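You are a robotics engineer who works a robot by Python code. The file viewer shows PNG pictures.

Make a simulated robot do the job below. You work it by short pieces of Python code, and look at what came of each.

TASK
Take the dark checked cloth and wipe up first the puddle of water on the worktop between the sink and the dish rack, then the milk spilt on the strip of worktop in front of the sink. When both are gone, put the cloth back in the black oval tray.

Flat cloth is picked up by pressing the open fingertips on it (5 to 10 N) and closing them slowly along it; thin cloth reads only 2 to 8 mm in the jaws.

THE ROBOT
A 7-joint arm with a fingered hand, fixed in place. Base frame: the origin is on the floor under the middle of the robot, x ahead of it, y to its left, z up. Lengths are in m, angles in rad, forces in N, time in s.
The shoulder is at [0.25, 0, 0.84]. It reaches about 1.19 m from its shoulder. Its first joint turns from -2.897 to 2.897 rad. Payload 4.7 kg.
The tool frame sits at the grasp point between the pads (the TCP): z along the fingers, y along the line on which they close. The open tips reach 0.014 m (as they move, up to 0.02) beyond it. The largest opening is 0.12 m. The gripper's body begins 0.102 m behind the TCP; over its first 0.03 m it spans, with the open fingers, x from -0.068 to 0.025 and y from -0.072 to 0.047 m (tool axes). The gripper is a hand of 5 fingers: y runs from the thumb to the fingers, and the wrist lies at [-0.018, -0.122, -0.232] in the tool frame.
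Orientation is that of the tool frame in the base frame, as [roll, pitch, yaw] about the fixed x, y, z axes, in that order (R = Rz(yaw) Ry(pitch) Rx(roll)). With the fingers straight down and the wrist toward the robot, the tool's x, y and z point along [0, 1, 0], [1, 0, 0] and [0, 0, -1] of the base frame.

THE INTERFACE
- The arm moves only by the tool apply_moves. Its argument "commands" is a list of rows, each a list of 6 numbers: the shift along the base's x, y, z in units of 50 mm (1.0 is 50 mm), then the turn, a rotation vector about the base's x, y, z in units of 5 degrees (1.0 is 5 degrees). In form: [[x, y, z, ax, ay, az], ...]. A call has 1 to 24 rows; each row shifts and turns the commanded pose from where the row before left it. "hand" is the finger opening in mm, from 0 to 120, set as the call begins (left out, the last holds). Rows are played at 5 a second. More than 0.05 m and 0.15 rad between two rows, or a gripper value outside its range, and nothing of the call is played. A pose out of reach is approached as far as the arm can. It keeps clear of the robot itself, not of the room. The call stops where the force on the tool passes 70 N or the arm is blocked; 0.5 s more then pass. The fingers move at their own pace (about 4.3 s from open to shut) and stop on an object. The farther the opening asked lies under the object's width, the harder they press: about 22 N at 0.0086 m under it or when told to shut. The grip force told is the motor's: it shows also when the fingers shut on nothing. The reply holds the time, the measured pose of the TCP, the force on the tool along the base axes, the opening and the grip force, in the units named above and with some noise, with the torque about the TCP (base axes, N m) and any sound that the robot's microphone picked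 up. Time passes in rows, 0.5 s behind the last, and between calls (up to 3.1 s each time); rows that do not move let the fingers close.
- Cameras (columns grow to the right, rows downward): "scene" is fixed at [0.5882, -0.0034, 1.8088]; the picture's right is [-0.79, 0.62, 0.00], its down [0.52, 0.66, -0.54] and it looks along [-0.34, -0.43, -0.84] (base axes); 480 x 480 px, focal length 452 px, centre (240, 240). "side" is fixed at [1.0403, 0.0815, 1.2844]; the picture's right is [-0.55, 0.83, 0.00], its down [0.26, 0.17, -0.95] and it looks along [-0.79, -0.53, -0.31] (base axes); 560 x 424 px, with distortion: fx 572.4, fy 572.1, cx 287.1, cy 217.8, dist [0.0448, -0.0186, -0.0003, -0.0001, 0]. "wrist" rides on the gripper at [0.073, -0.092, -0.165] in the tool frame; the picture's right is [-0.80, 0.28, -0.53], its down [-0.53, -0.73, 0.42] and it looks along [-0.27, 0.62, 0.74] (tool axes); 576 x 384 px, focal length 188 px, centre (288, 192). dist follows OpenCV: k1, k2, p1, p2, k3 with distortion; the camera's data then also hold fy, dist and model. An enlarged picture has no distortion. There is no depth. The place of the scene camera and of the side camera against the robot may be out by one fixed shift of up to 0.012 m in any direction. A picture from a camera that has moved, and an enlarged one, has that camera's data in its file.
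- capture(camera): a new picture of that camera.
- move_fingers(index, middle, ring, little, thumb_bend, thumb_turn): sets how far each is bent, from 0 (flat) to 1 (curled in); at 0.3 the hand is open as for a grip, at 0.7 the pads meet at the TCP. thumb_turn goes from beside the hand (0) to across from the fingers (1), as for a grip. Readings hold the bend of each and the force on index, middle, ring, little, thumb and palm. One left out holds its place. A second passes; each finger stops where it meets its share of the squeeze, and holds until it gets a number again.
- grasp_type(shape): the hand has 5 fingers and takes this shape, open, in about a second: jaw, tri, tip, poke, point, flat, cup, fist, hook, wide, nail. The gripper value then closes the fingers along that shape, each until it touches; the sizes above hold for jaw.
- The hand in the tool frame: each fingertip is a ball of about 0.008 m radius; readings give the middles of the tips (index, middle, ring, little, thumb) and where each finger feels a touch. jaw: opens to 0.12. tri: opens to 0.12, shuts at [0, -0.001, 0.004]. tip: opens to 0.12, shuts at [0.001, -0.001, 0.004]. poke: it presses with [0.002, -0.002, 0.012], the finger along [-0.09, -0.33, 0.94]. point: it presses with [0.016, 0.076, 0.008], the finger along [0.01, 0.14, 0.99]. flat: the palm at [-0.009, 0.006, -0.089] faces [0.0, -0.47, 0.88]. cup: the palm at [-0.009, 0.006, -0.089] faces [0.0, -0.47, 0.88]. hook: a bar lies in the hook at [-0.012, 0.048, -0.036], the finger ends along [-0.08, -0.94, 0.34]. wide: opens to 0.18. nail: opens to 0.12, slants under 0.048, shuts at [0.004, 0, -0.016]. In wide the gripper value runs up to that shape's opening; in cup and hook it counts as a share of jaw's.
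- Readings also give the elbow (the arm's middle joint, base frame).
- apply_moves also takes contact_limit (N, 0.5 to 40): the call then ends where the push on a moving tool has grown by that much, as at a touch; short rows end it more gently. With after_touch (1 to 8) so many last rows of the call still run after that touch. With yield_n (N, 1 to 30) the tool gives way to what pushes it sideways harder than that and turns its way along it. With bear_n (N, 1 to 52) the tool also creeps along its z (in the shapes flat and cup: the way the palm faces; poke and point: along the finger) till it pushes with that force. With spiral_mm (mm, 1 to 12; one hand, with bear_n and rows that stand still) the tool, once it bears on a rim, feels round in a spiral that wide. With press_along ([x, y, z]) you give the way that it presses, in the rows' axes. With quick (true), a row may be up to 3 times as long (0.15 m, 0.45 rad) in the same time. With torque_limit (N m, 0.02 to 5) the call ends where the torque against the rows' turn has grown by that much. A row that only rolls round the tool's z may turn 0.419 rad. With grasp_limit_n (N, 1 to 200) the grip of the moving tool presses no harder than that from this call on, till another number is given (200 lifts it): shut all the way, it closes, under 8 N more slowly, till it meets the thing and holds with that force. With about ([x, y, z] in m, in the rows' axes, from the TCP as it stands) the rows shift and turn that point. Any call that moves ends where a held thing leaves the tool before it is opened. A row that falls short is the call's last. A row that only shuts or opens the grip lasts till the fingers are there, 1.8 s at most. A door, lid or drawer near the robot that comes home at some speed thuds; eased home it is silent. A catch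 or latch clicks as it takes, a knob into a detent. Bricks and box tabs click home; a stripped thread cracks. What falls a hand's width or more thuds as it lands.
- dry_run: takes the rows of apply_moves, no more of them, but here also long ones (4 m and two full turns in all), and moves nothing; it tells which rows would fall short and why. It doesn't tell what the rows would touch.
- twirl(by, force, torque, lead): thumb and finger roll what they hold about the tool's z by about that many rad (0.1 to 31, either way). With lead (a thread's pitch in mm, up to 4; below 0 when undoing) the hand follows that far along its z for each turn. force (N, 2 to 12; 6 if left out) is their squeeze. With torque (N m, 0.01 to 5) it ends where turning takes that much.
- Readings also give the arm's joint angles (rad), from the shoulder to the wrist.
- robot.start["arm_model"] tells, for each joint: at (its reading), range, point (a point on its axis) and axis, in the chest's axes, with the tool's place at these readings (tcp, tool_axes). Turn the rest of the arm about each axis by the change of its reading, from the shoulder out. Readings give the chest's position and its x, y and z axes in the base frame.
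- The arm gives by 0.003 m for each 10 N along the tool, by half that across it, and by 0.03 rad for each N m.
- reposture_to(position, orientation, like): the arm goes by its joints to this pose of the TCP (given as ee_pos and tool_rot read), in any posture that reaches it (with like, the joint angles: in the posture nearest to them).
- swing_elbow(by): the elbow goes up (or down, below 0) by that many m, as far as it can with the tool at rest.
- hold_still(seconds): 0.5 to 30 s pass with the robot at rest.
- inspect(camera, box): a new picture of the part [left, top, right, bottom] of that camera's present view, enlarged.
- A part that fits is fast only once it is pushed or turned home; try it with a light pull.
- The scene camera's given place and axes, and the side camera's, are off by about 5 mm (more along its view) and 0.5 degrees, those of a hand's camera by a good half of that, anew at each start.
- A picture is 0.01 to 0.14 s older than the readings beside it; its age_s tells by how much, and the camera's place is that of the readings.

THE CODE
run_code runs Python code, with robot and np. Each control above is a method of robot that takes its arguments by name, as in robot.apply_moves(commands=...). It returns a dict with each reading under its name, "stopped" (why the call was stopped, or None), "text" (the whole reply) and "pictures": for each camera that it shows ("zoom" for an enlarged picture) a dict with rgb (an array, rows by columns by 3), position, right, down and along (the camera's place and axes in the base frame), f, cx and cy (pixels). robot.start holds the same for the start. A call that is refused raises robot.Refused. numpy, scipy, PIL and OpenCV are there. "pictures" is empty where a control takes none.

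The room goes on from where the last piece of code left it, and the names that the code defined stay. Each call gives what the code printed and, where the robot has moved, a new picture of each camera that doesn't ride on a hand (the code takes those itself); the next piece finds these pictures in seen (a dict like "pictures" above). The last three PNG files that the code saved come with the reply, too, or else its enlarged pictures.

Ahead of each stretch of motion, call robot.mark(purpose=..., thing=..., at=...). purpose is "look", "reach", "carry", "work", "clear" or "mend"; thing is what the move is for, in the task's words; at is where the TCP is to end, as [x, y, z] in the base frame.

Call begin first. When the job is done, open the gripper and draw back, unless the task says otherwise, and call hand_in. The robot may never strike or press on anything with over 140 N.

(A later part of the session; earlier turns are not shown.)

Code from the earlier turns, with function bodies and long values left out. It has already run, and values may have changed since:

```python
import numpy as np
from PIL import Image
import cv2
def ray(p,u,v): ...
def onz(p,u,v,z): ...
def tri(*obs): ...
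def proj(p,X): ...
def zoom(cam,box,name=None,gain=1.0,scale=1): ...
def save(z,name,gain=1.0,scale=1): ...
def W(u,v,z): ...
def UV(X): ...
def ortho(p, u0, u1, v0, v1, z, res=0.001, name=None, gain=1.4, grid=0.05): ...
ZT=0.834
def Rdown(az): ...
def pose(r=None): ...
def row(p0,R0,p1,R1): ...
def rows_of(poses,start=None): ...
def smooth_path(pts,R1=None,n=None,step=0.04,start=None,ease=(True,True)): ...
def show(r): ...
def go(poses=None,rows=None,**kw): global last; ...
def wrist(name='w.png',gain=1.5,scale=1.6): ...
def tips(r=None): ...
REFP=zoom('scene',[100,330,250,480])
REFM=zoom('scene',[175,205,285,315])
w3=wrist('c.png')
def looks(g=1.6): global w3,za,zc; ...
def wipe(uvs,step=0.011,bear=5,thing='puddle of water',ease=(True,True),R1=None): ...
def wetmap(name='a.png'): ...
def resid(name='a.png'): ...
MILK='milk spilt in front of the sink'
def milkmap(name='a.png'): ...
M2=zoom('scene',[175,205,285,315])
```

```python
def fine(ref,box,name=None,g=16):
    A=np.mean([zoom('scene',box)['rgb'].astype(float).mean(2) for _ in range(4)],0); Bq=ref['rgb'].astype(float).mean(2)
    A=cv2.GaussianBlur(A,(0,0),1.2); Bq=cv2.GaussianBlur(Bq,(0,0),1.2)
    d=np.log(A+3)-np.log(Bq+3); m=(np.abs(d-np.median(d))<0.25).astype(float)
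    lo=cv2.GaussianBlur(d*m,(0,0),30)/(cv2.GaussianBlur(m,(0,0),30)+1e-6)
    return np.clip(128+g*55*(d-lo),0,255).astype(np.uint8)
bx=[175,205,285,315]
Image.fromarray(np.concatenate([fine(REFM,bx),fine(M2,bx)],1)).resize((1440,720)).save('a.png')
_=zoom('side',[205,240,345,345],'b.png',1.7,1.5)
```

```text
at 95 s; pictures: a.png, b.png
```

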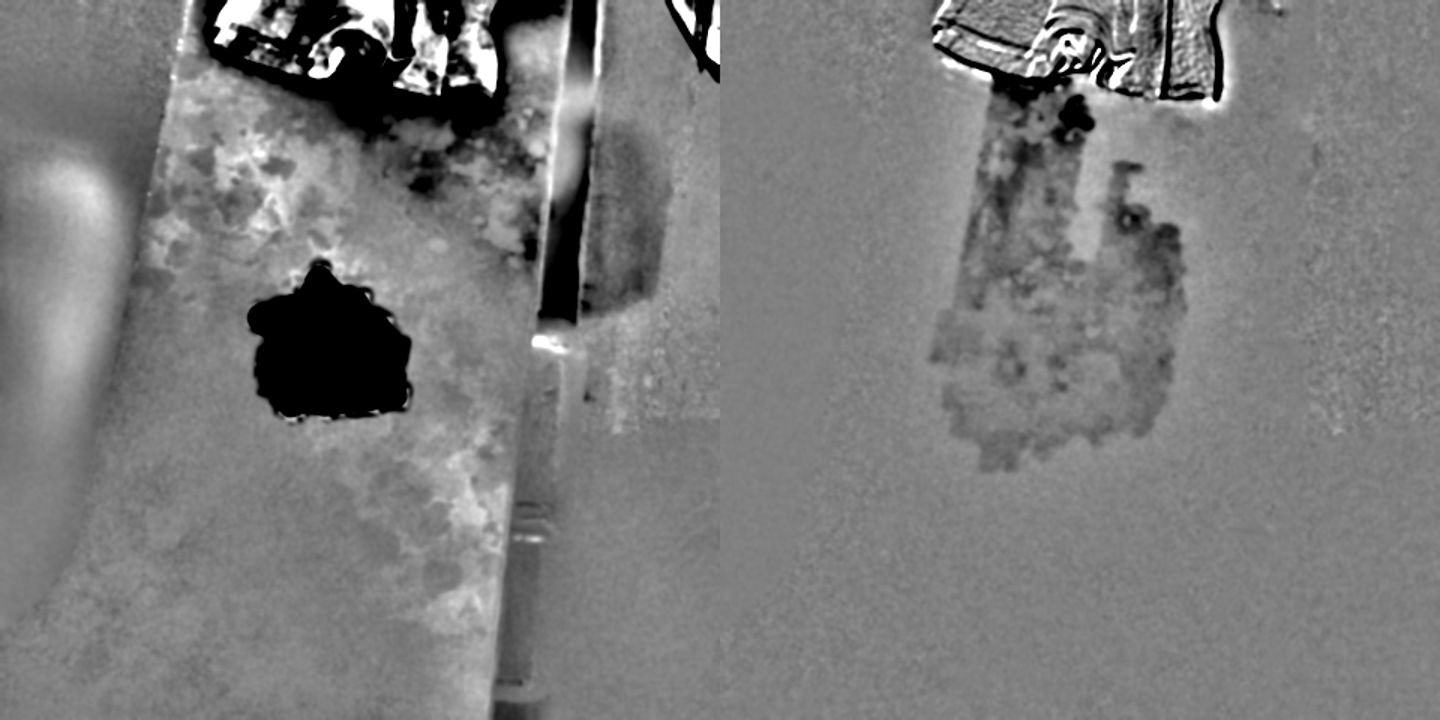

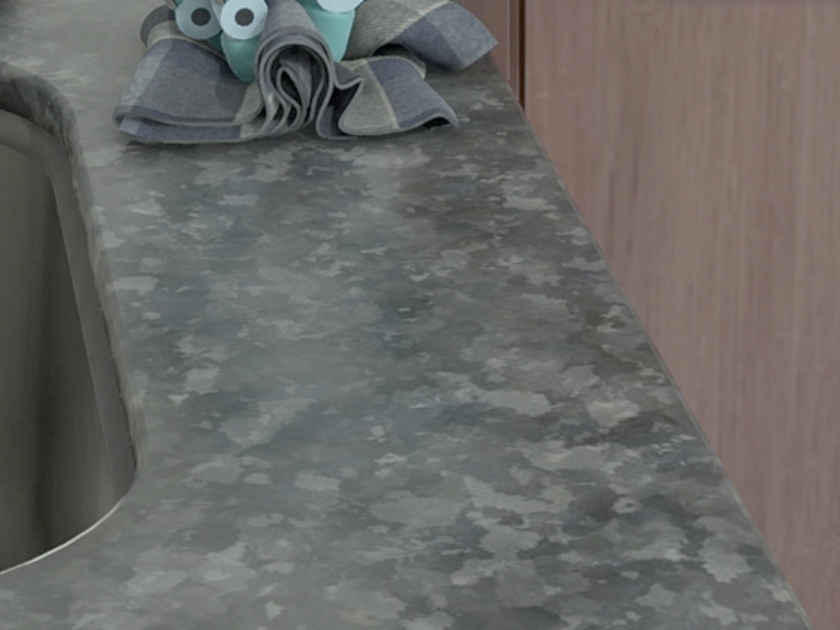

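```python
robot.mark(purpose='carry',thing='dark checked cloth',at=[float(x) for x in W(-0.478,0.742,0.866)])
r=go(smooth_path([W(-0.338,0.538,0.93),W(-0.39,0.615,0.988),W(-0.482,0.742,0.972)],Rdown(-51),step=0.03))
w3=wrist('c.png')
za=zoom('side',[70,120,250,255],'a.png',1.6,1.5)
zc=zoom('scene',[110,90,290,270],'b.png',1.6,2)
```

```text
t 98.6 uvz [-0.4832  0.7435  0.9671] rot [-3.139, -0.001, 0.678] F [-0.2, 0.5, 0.2] T [0.0, 0.02, 0.03] w 0.0001 g 22.3 ff [0.0, 0.0, 0.0, 0.0, 0.0, 0.0] stop None
at 100 s; pictures: scene, side, c.png, a.png, b.png
```

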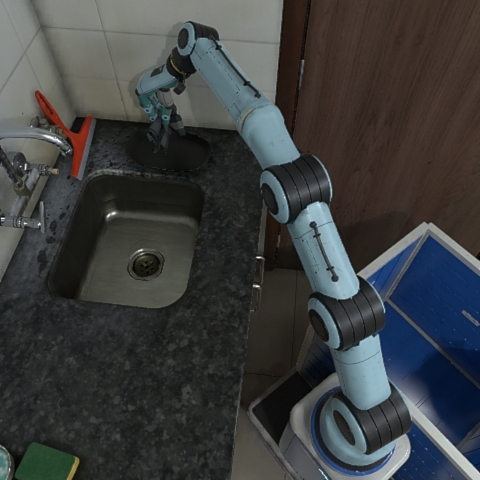

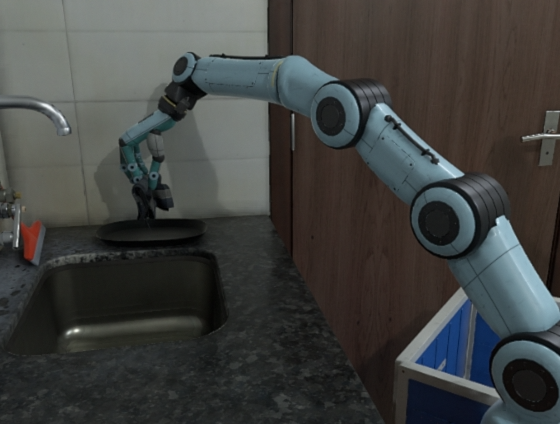

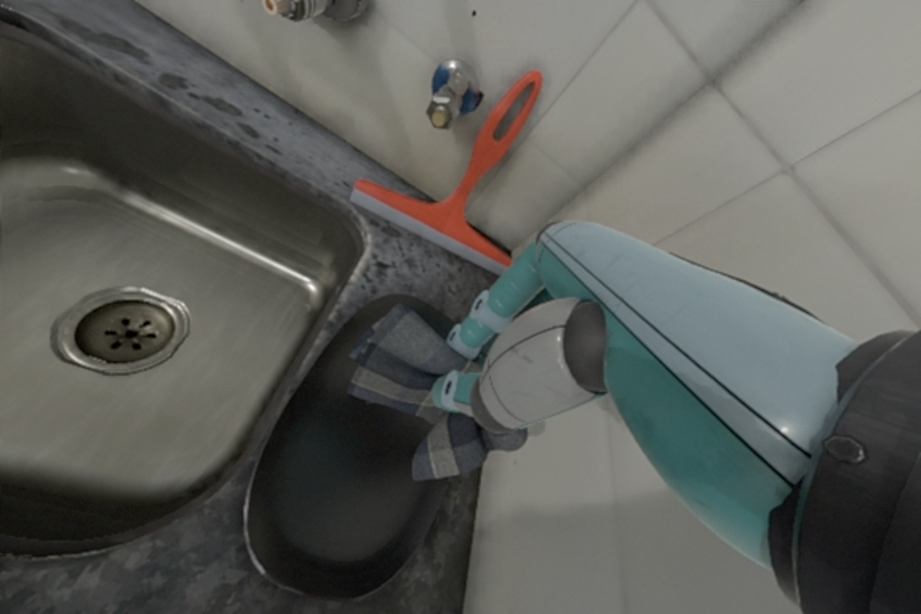

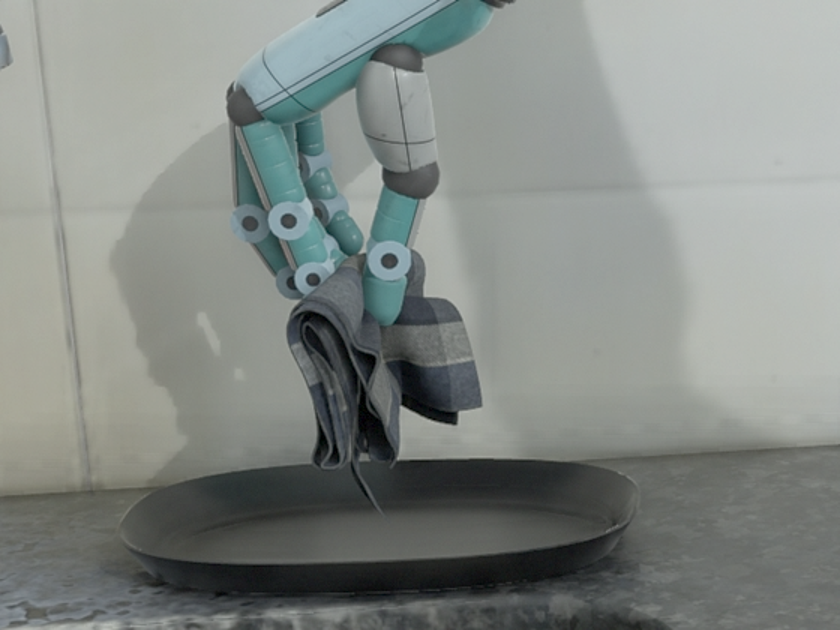

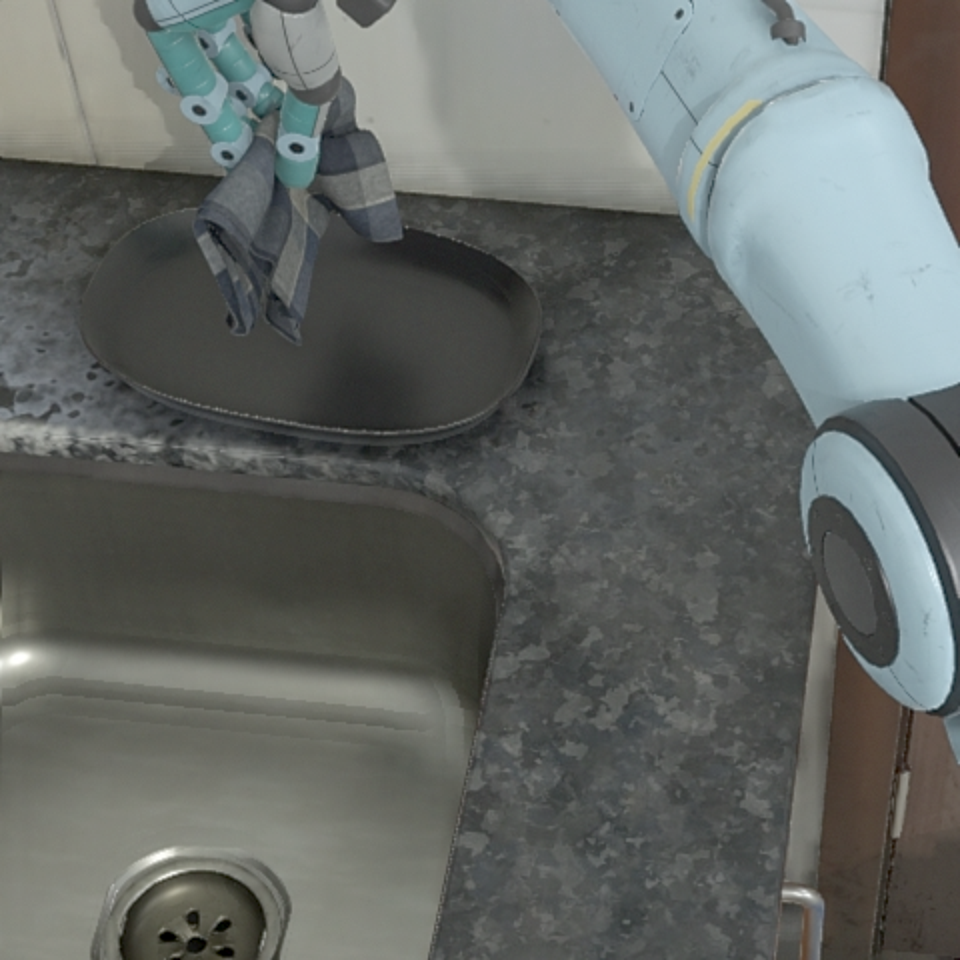

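```python
Image.fromarray(np.concatenate([fine(REFM,bx),fine(REFP,[100,330,250,480])],1)).resize((1440,720)).save('a.png')
_=zoom('scene',[175,180,285,290],'b.png',1.6,1.8)
resid('c.png')
for a,b in [((383,514),(300,343)),((482,406),(402,238)),((325,468),(240,334))]:
    x=tri((za,a[0]/1.5,a[1]/1.5),(zc,b[0]/2,b[1]/2)); print(UV(x[0]),x[1])
print('tray rim by wrist cam',[UV(onz(w3,x/1.6,y/1.6,0.86)) for x,y in [(395,294),(290,400),(245,510),(345,598),(430,540)]])
```

```text
[-0.4615  0.7354  0.8586] [0.0018, 0.0018]
[-0.5082  0.6853  0.896 ] [0.0014, 0.0014]
[-0.4338  0.7578  0.892 ] [0.0005, 0.0005]
tray rim by wrist cam [array([-0.4417,  0.8483,  0.86  ]), array([-0.3993,  0.7141,  0.86  ]), array([-0.4073,  0.6434,  0.86  ]), array([-0.4899,  0.6094,  0.86  ]), array([-0.5443,  0.6494,  0.86  ])]
at 100 s; pictures: a.png, b.png, c.png
```

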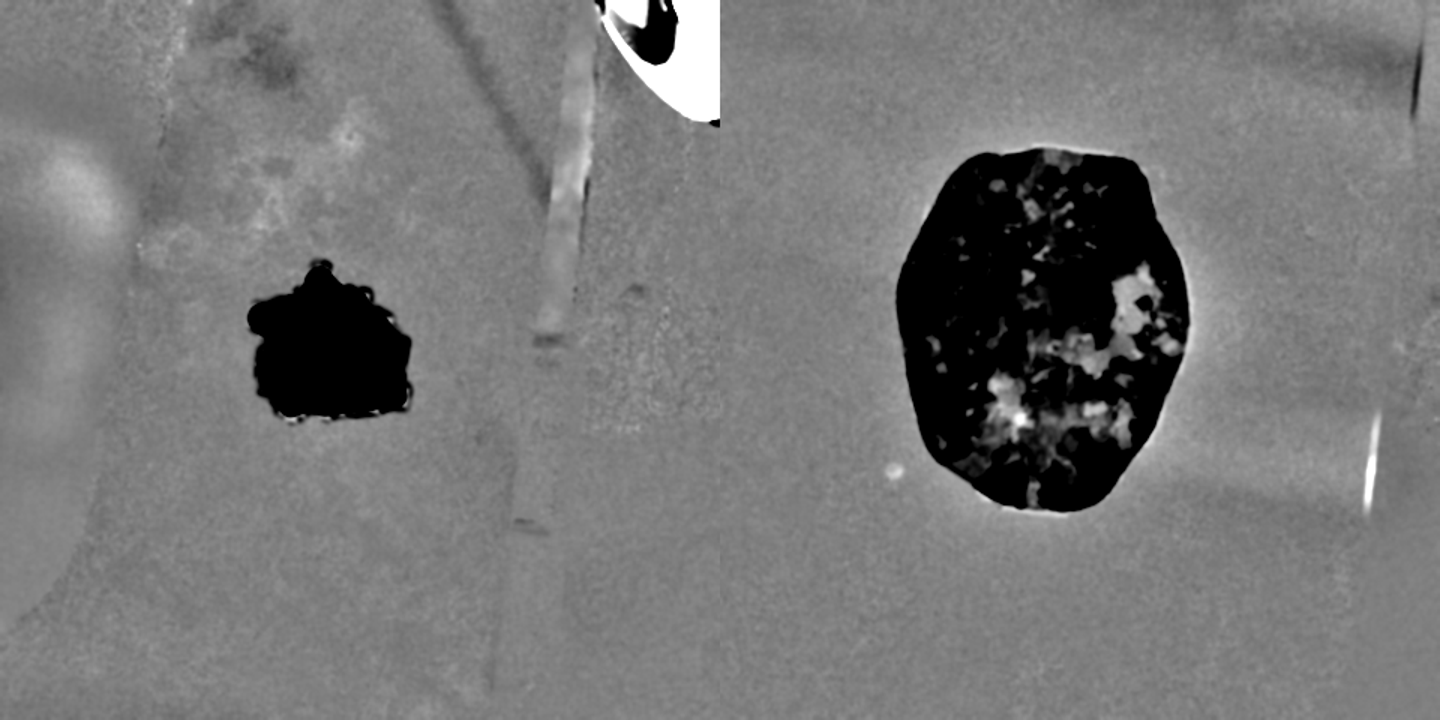

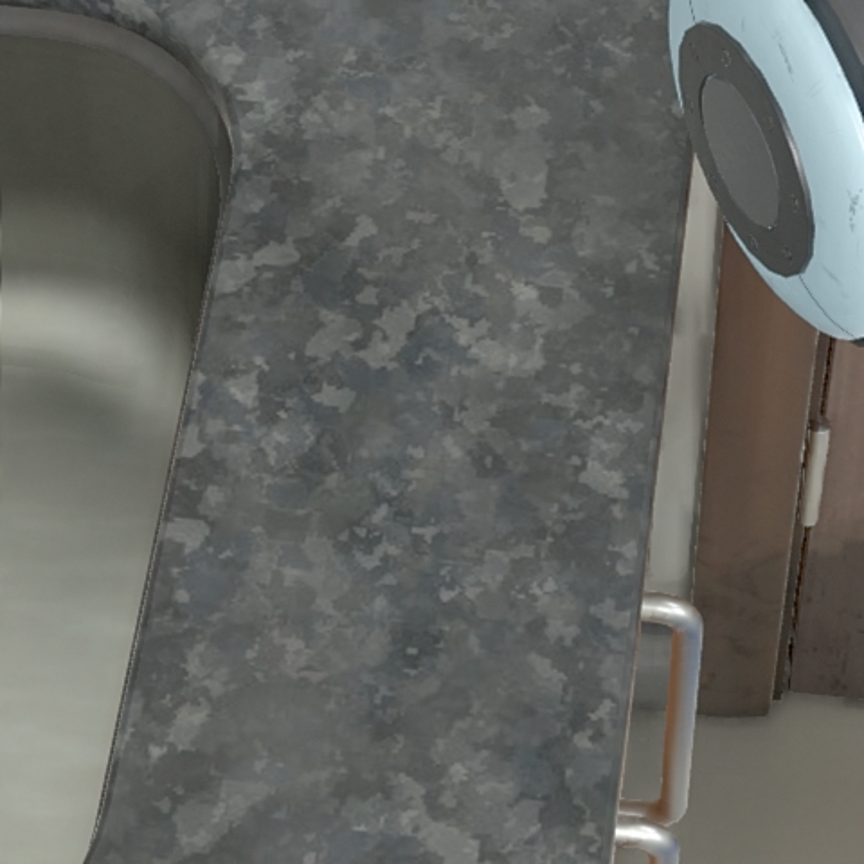

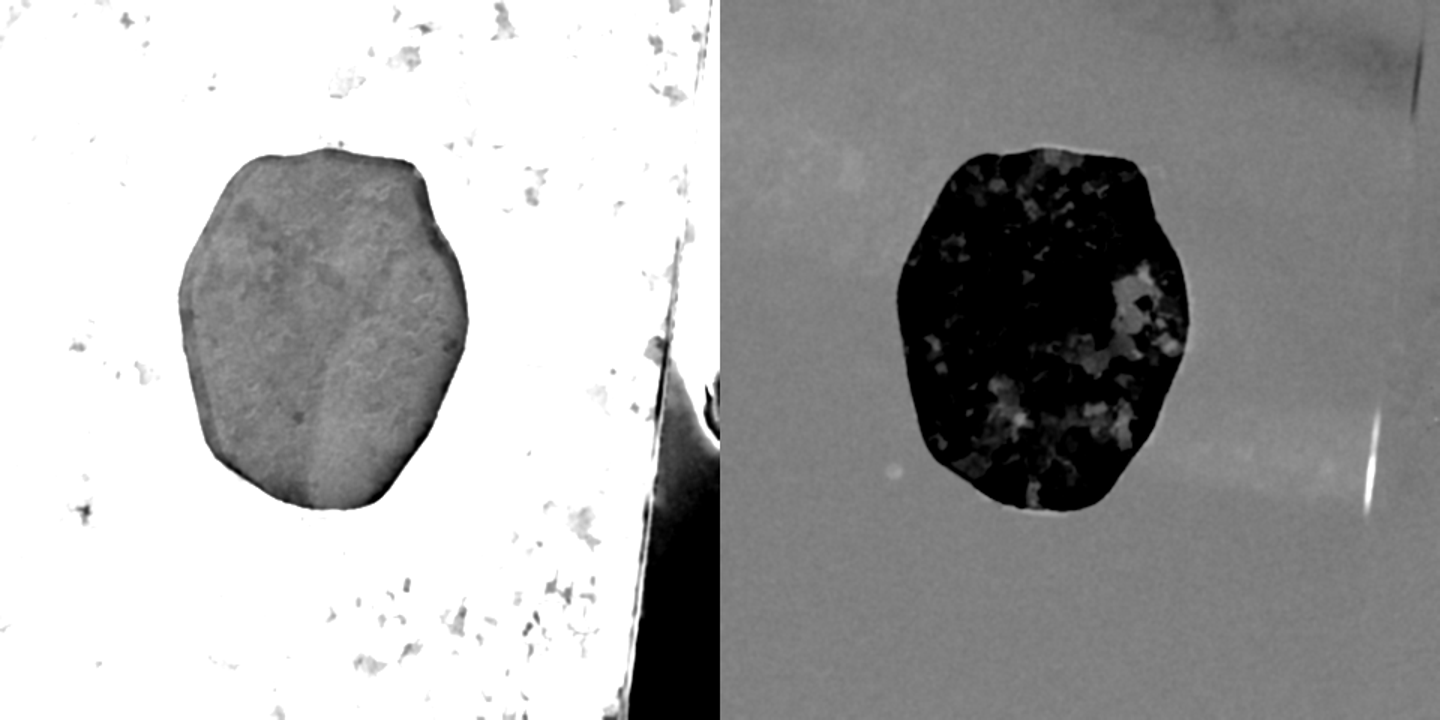

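```python
cx=100+(895-720)/720*150; cy=330+470/720*150; print(cx,cy)
_=zoom('scene',[int(cx-35),int(cy-35),int(cx+35),int(cy+35)],'a.png',1.7,1.8)
save({'rgb':REFP['rgb'][int((int(cy-35)-330)*3.2):int((int(cy+35)-330)*3.2),int((int(cx-35)-100)*3.2):int((int(cx+35)-100)*3.2)]},'b.png',1.7,3.85)
```

```text
136.45833333333334 427.9166666666667
at 100 s; pictures: a.png, b.png
```

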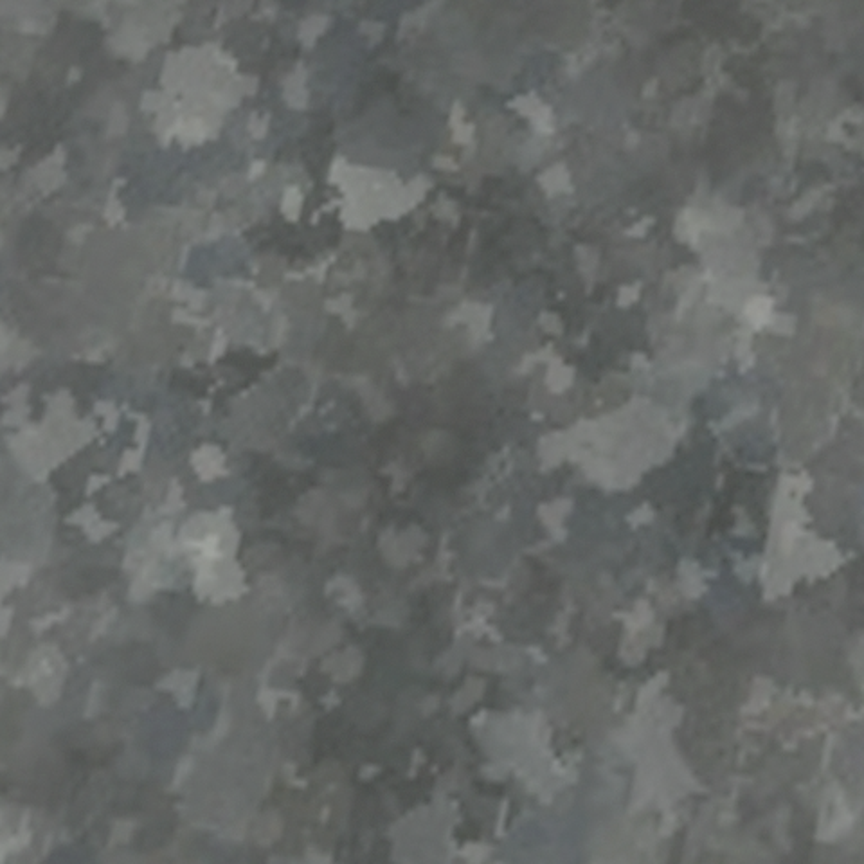

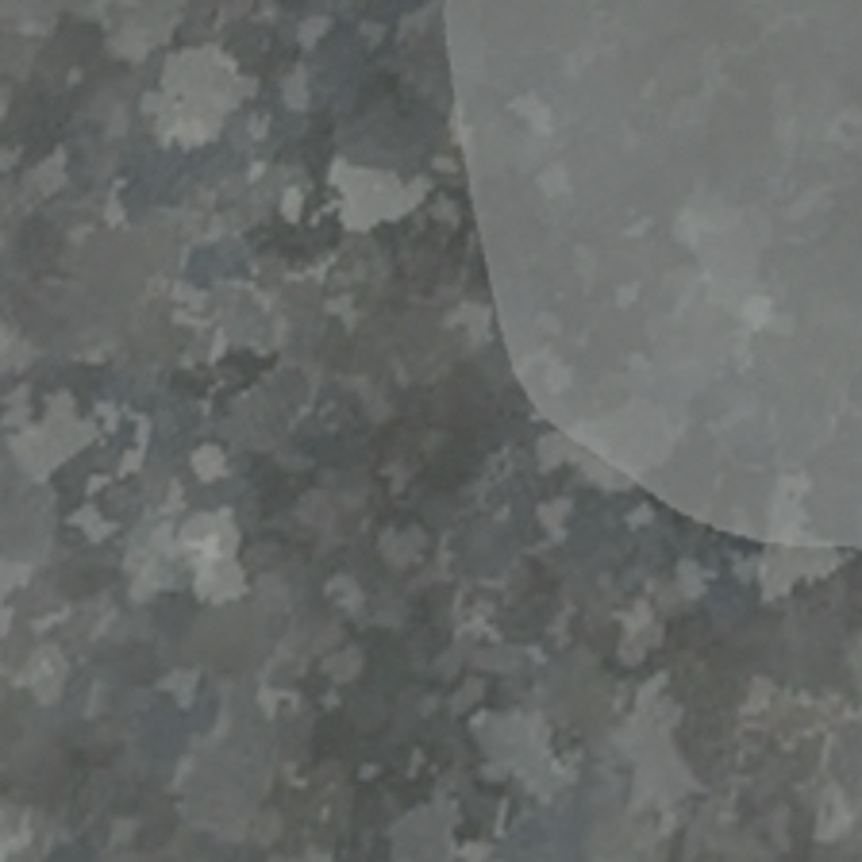

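```python
r=go(smooth_path([W(-0.479,0.740,0.878)],Rdown(-52),step=0.018))
r=go(rows=[[0,0,-0.06,0,0,0]]*6,contact_limit=3)
w3=wrist('c.png')
za=zoom('side',[70,140,250,275],'a.png',1.6,1.5)
zc=zoom('scene',[105,70,245,210],'b.png',1.6,1.6)
```

```text
t 101.9 uvz [-0.4779  0.7379  0.8793] rot [-3.14, 0.002, 0.663] F [0.5, 0.4, 0.2] T [-0.03, 0.04, 0.01] w 0.0001 g 21.5 ff [0.1, 0.0, 0.1, 0.0, 0.0, 0.0] stop None
t 103.6 uvz [-0.4784  0.7398  0.8717] rot [-3.14, 0.002, 0.663] F [-0.1, -0.2, 1.8] T [-0.01, -0.01, -0.01] w 0.0001 g 22.5 ff [0.0, 0.0, 0.0, 0.0, 0.0, 0.0] stop stopped in row 5: the force on the tool changed by as much as was asked; the commanded pose now lies on the row's line, as far along as the tool got
at 104 s; pictures: scene, side, c.png, a.png, b.png
```

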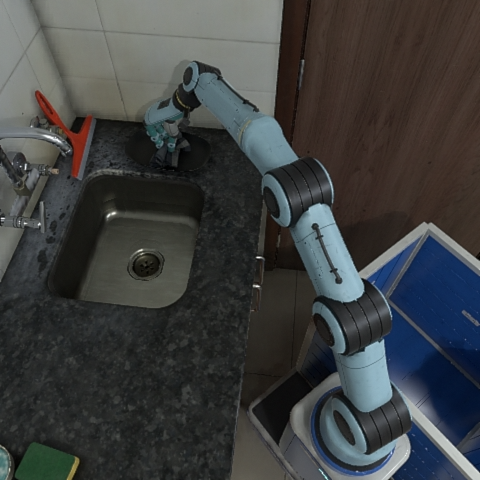

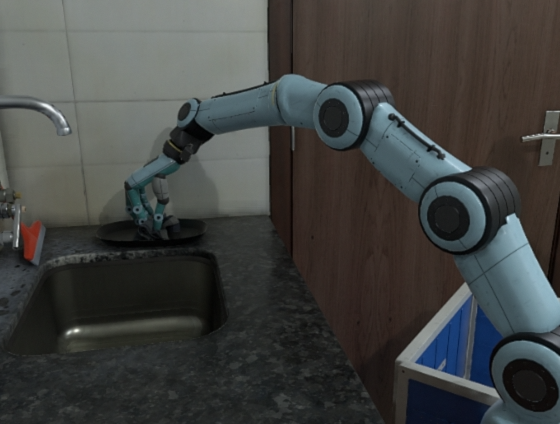

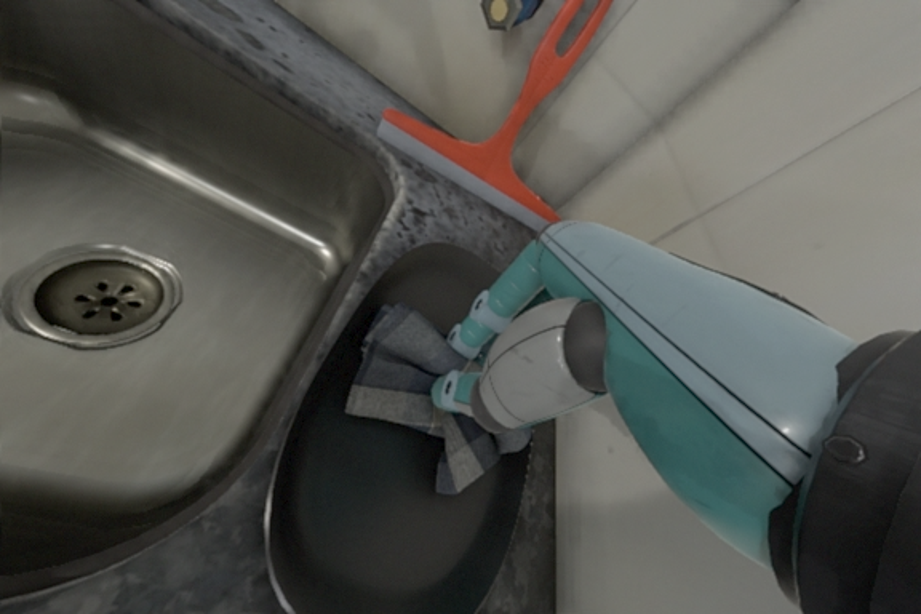

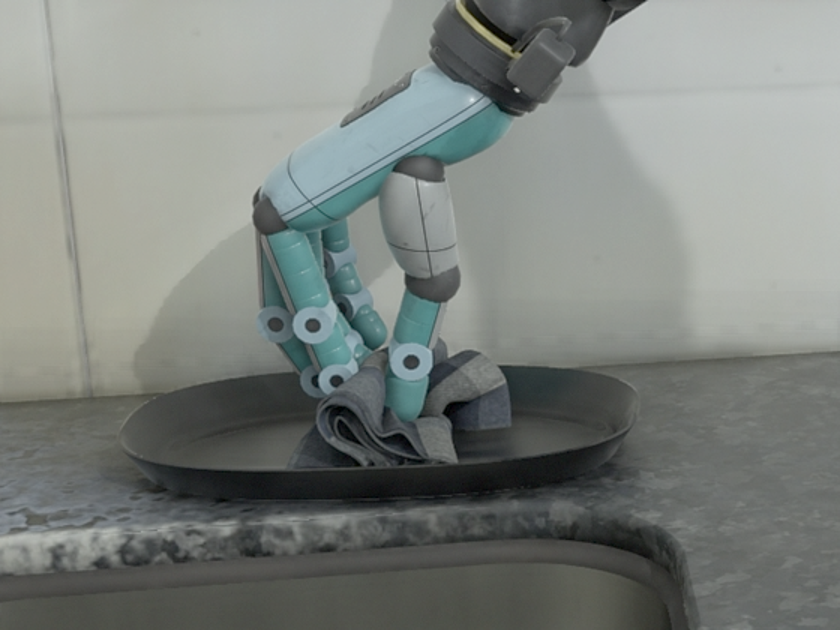

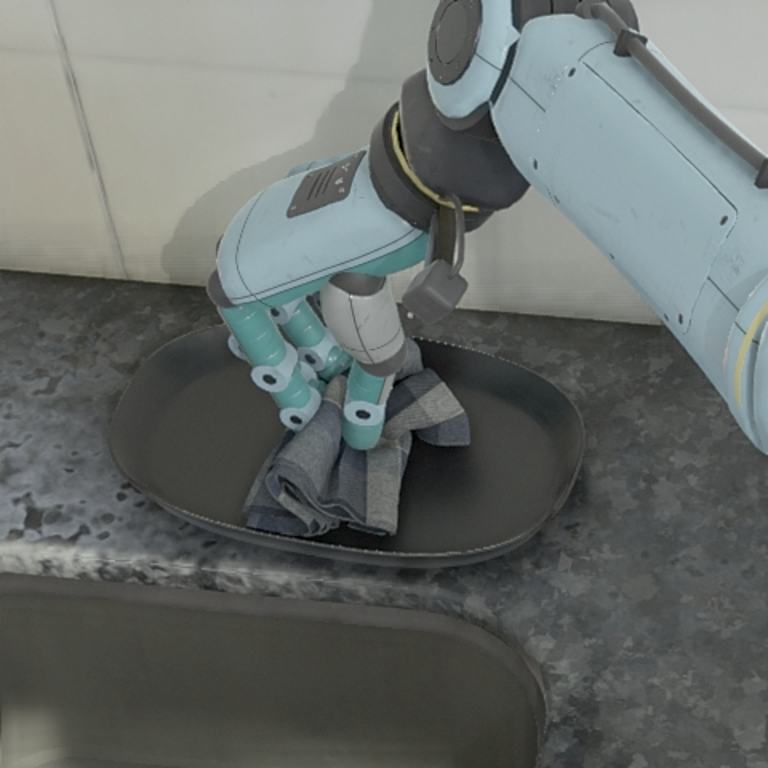

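```python
E=W(-0.43,0.64,1.03)
robot.mark(purpose='clear',thing='dark checked cloth',at=[float(x) for x in E])
r=go(rows=[[0]*6]*2,hand=70)
w3=wrist('c.png')
za=zoom('side',[70,140,250,275],'a.png',1.6,1.5)
zc=zoom('scene',[105,70,245,210],'b.png',1.6,1.6)
```

```text
t 104.9 uvz [-0.4779  0.7381  0.8702] rot [-3.14, 0.002, 0.663] F [-0.3, 0.2, 0.9] T [-0.01, -0.03, 0.0] w 0.0697 g 0.1 ff [0.0, 0.1, 0.0, 0.0, 0.0, 0.0] stop None
at 105 s; pictures: scene, side, c.png, a.png, b.png
```

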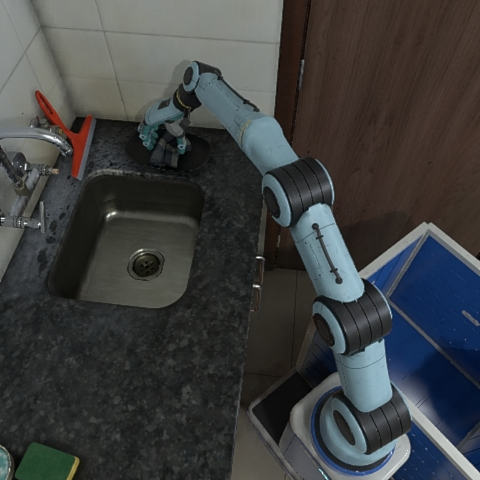

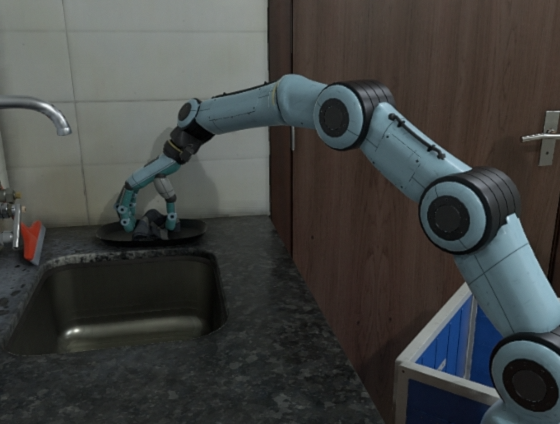

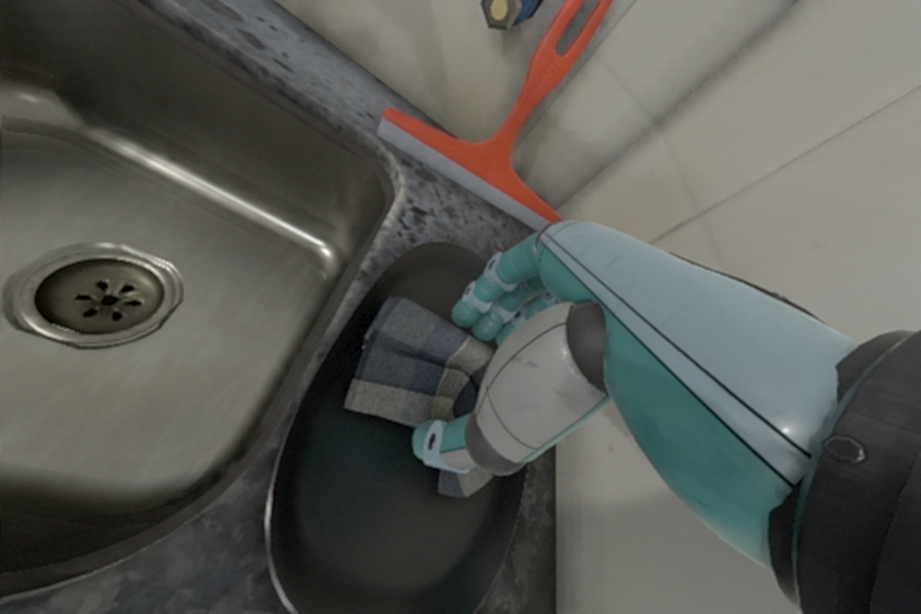

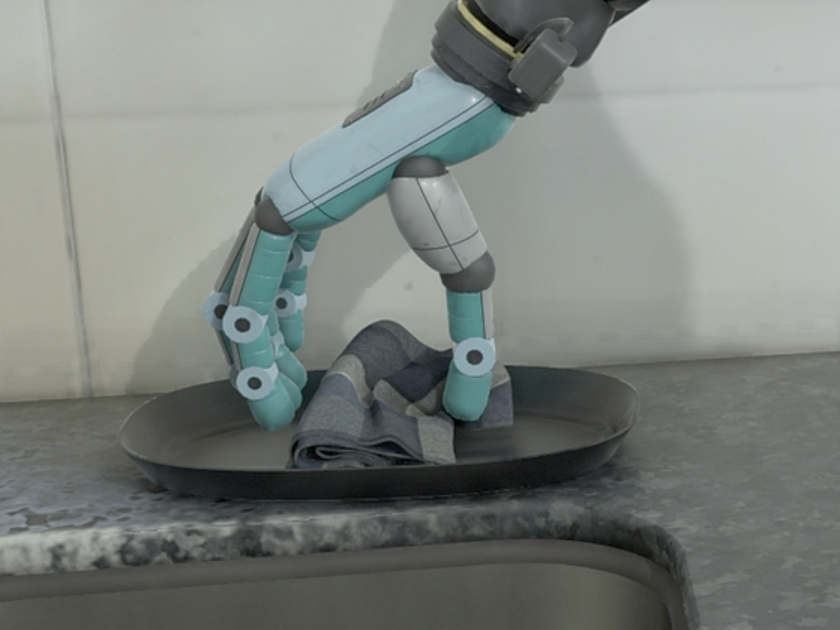

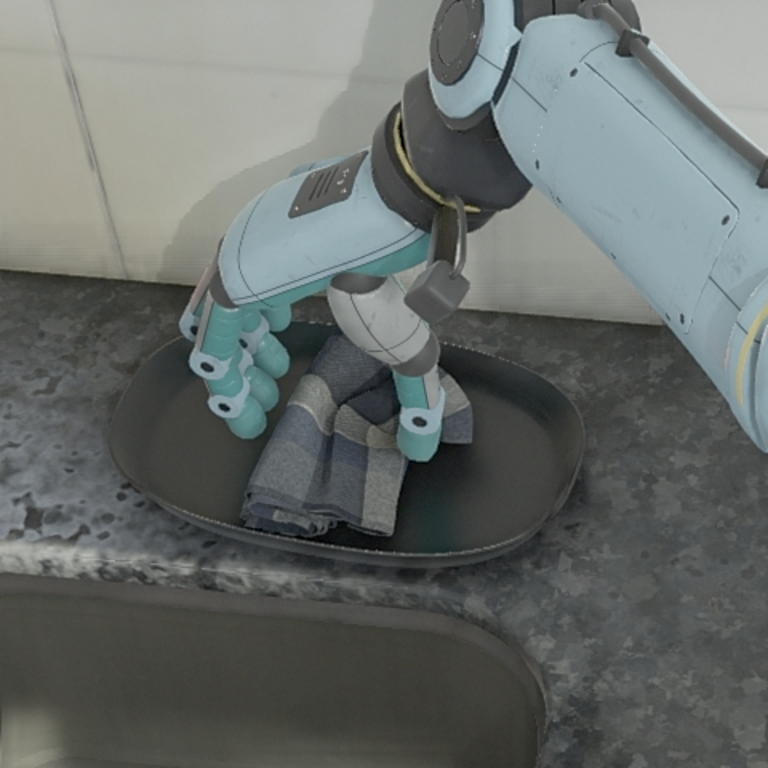

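```python
r=go(smooth_path([W(-0.472,0.73,0.935),E],step=0.03),hand=120)
w3=wrist('c.png')
za=zoom('side',[85,175,225,280],'a.png',1.6,1.5)
zc=zoom('scene',[110,100,230,220],'b.png',1.6,1.6)
```

```text
t 107.4 uvz [-0.4296  0.6401  1.0322] rot [-3.14, 0.002, 0.663] F [0.5, 0.8, -0.1] T [0.01, -0.01, -0.01] w 0.1145 g 0.0 ff [0.0, 0.0, 0.0, 0.0, 0.0, 0.0] stop None
at 107 s; pictures: scene, side, c.png, a.png, b.png
```

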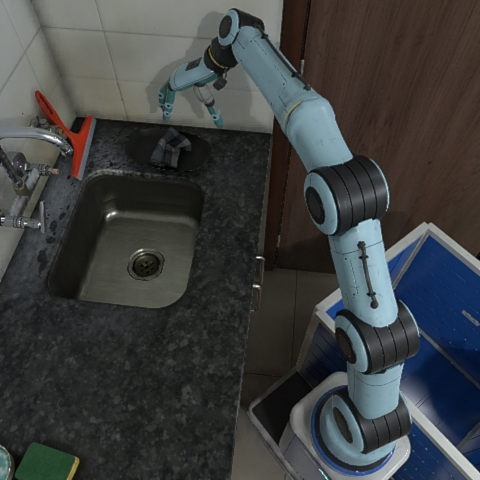

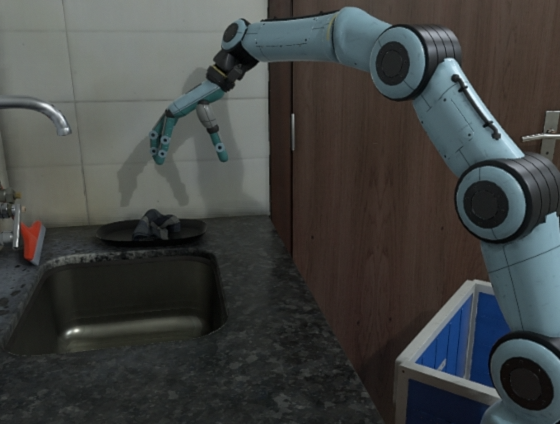

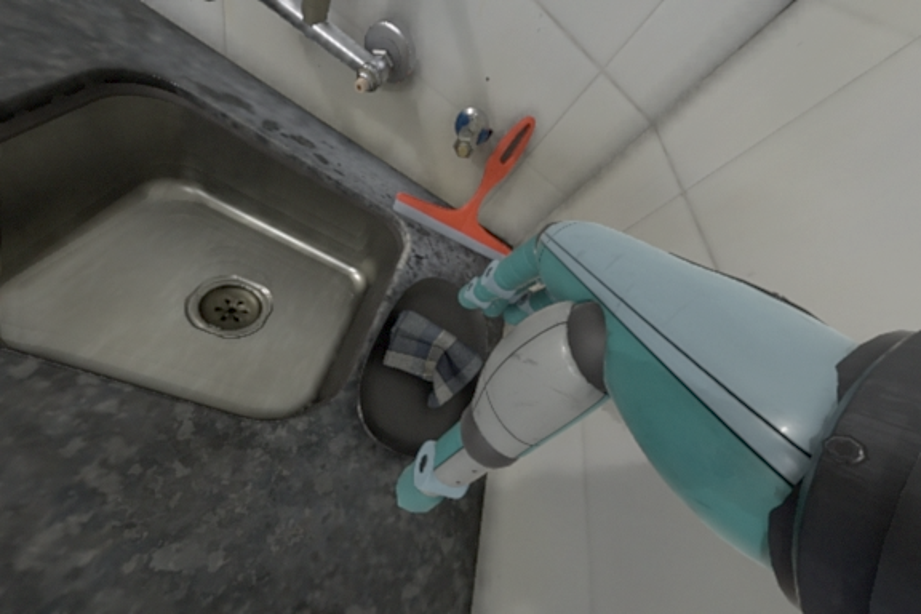

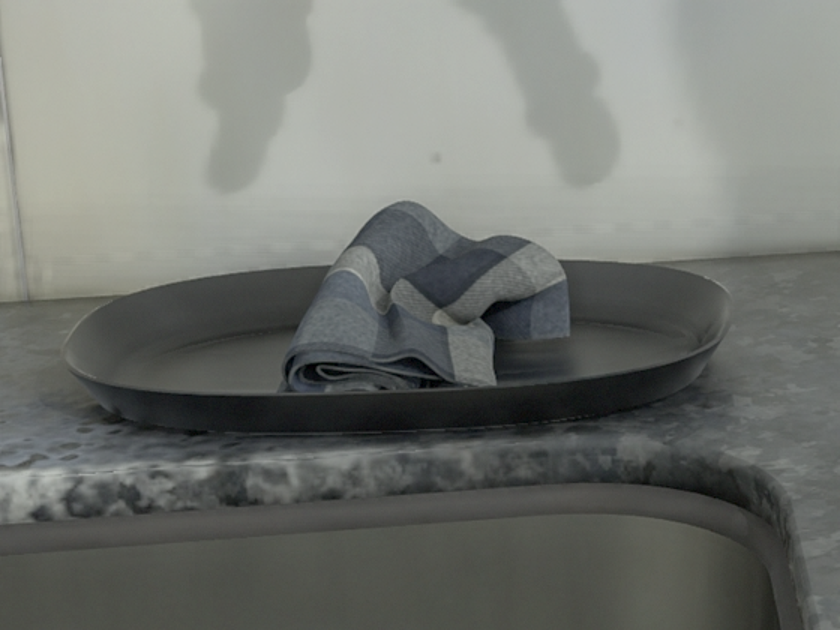

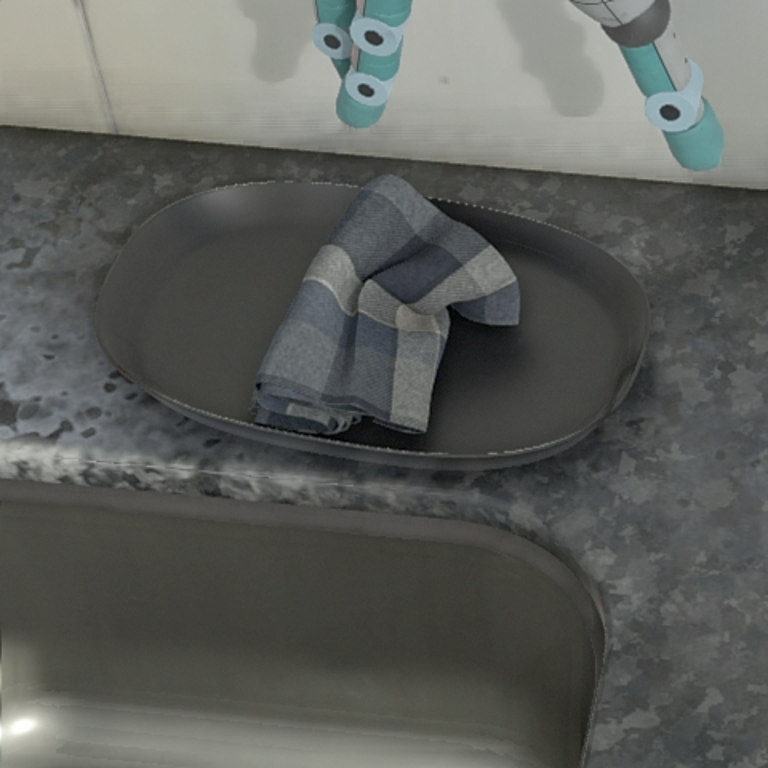

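Request:
hand_in()

```text
Handed in.
```

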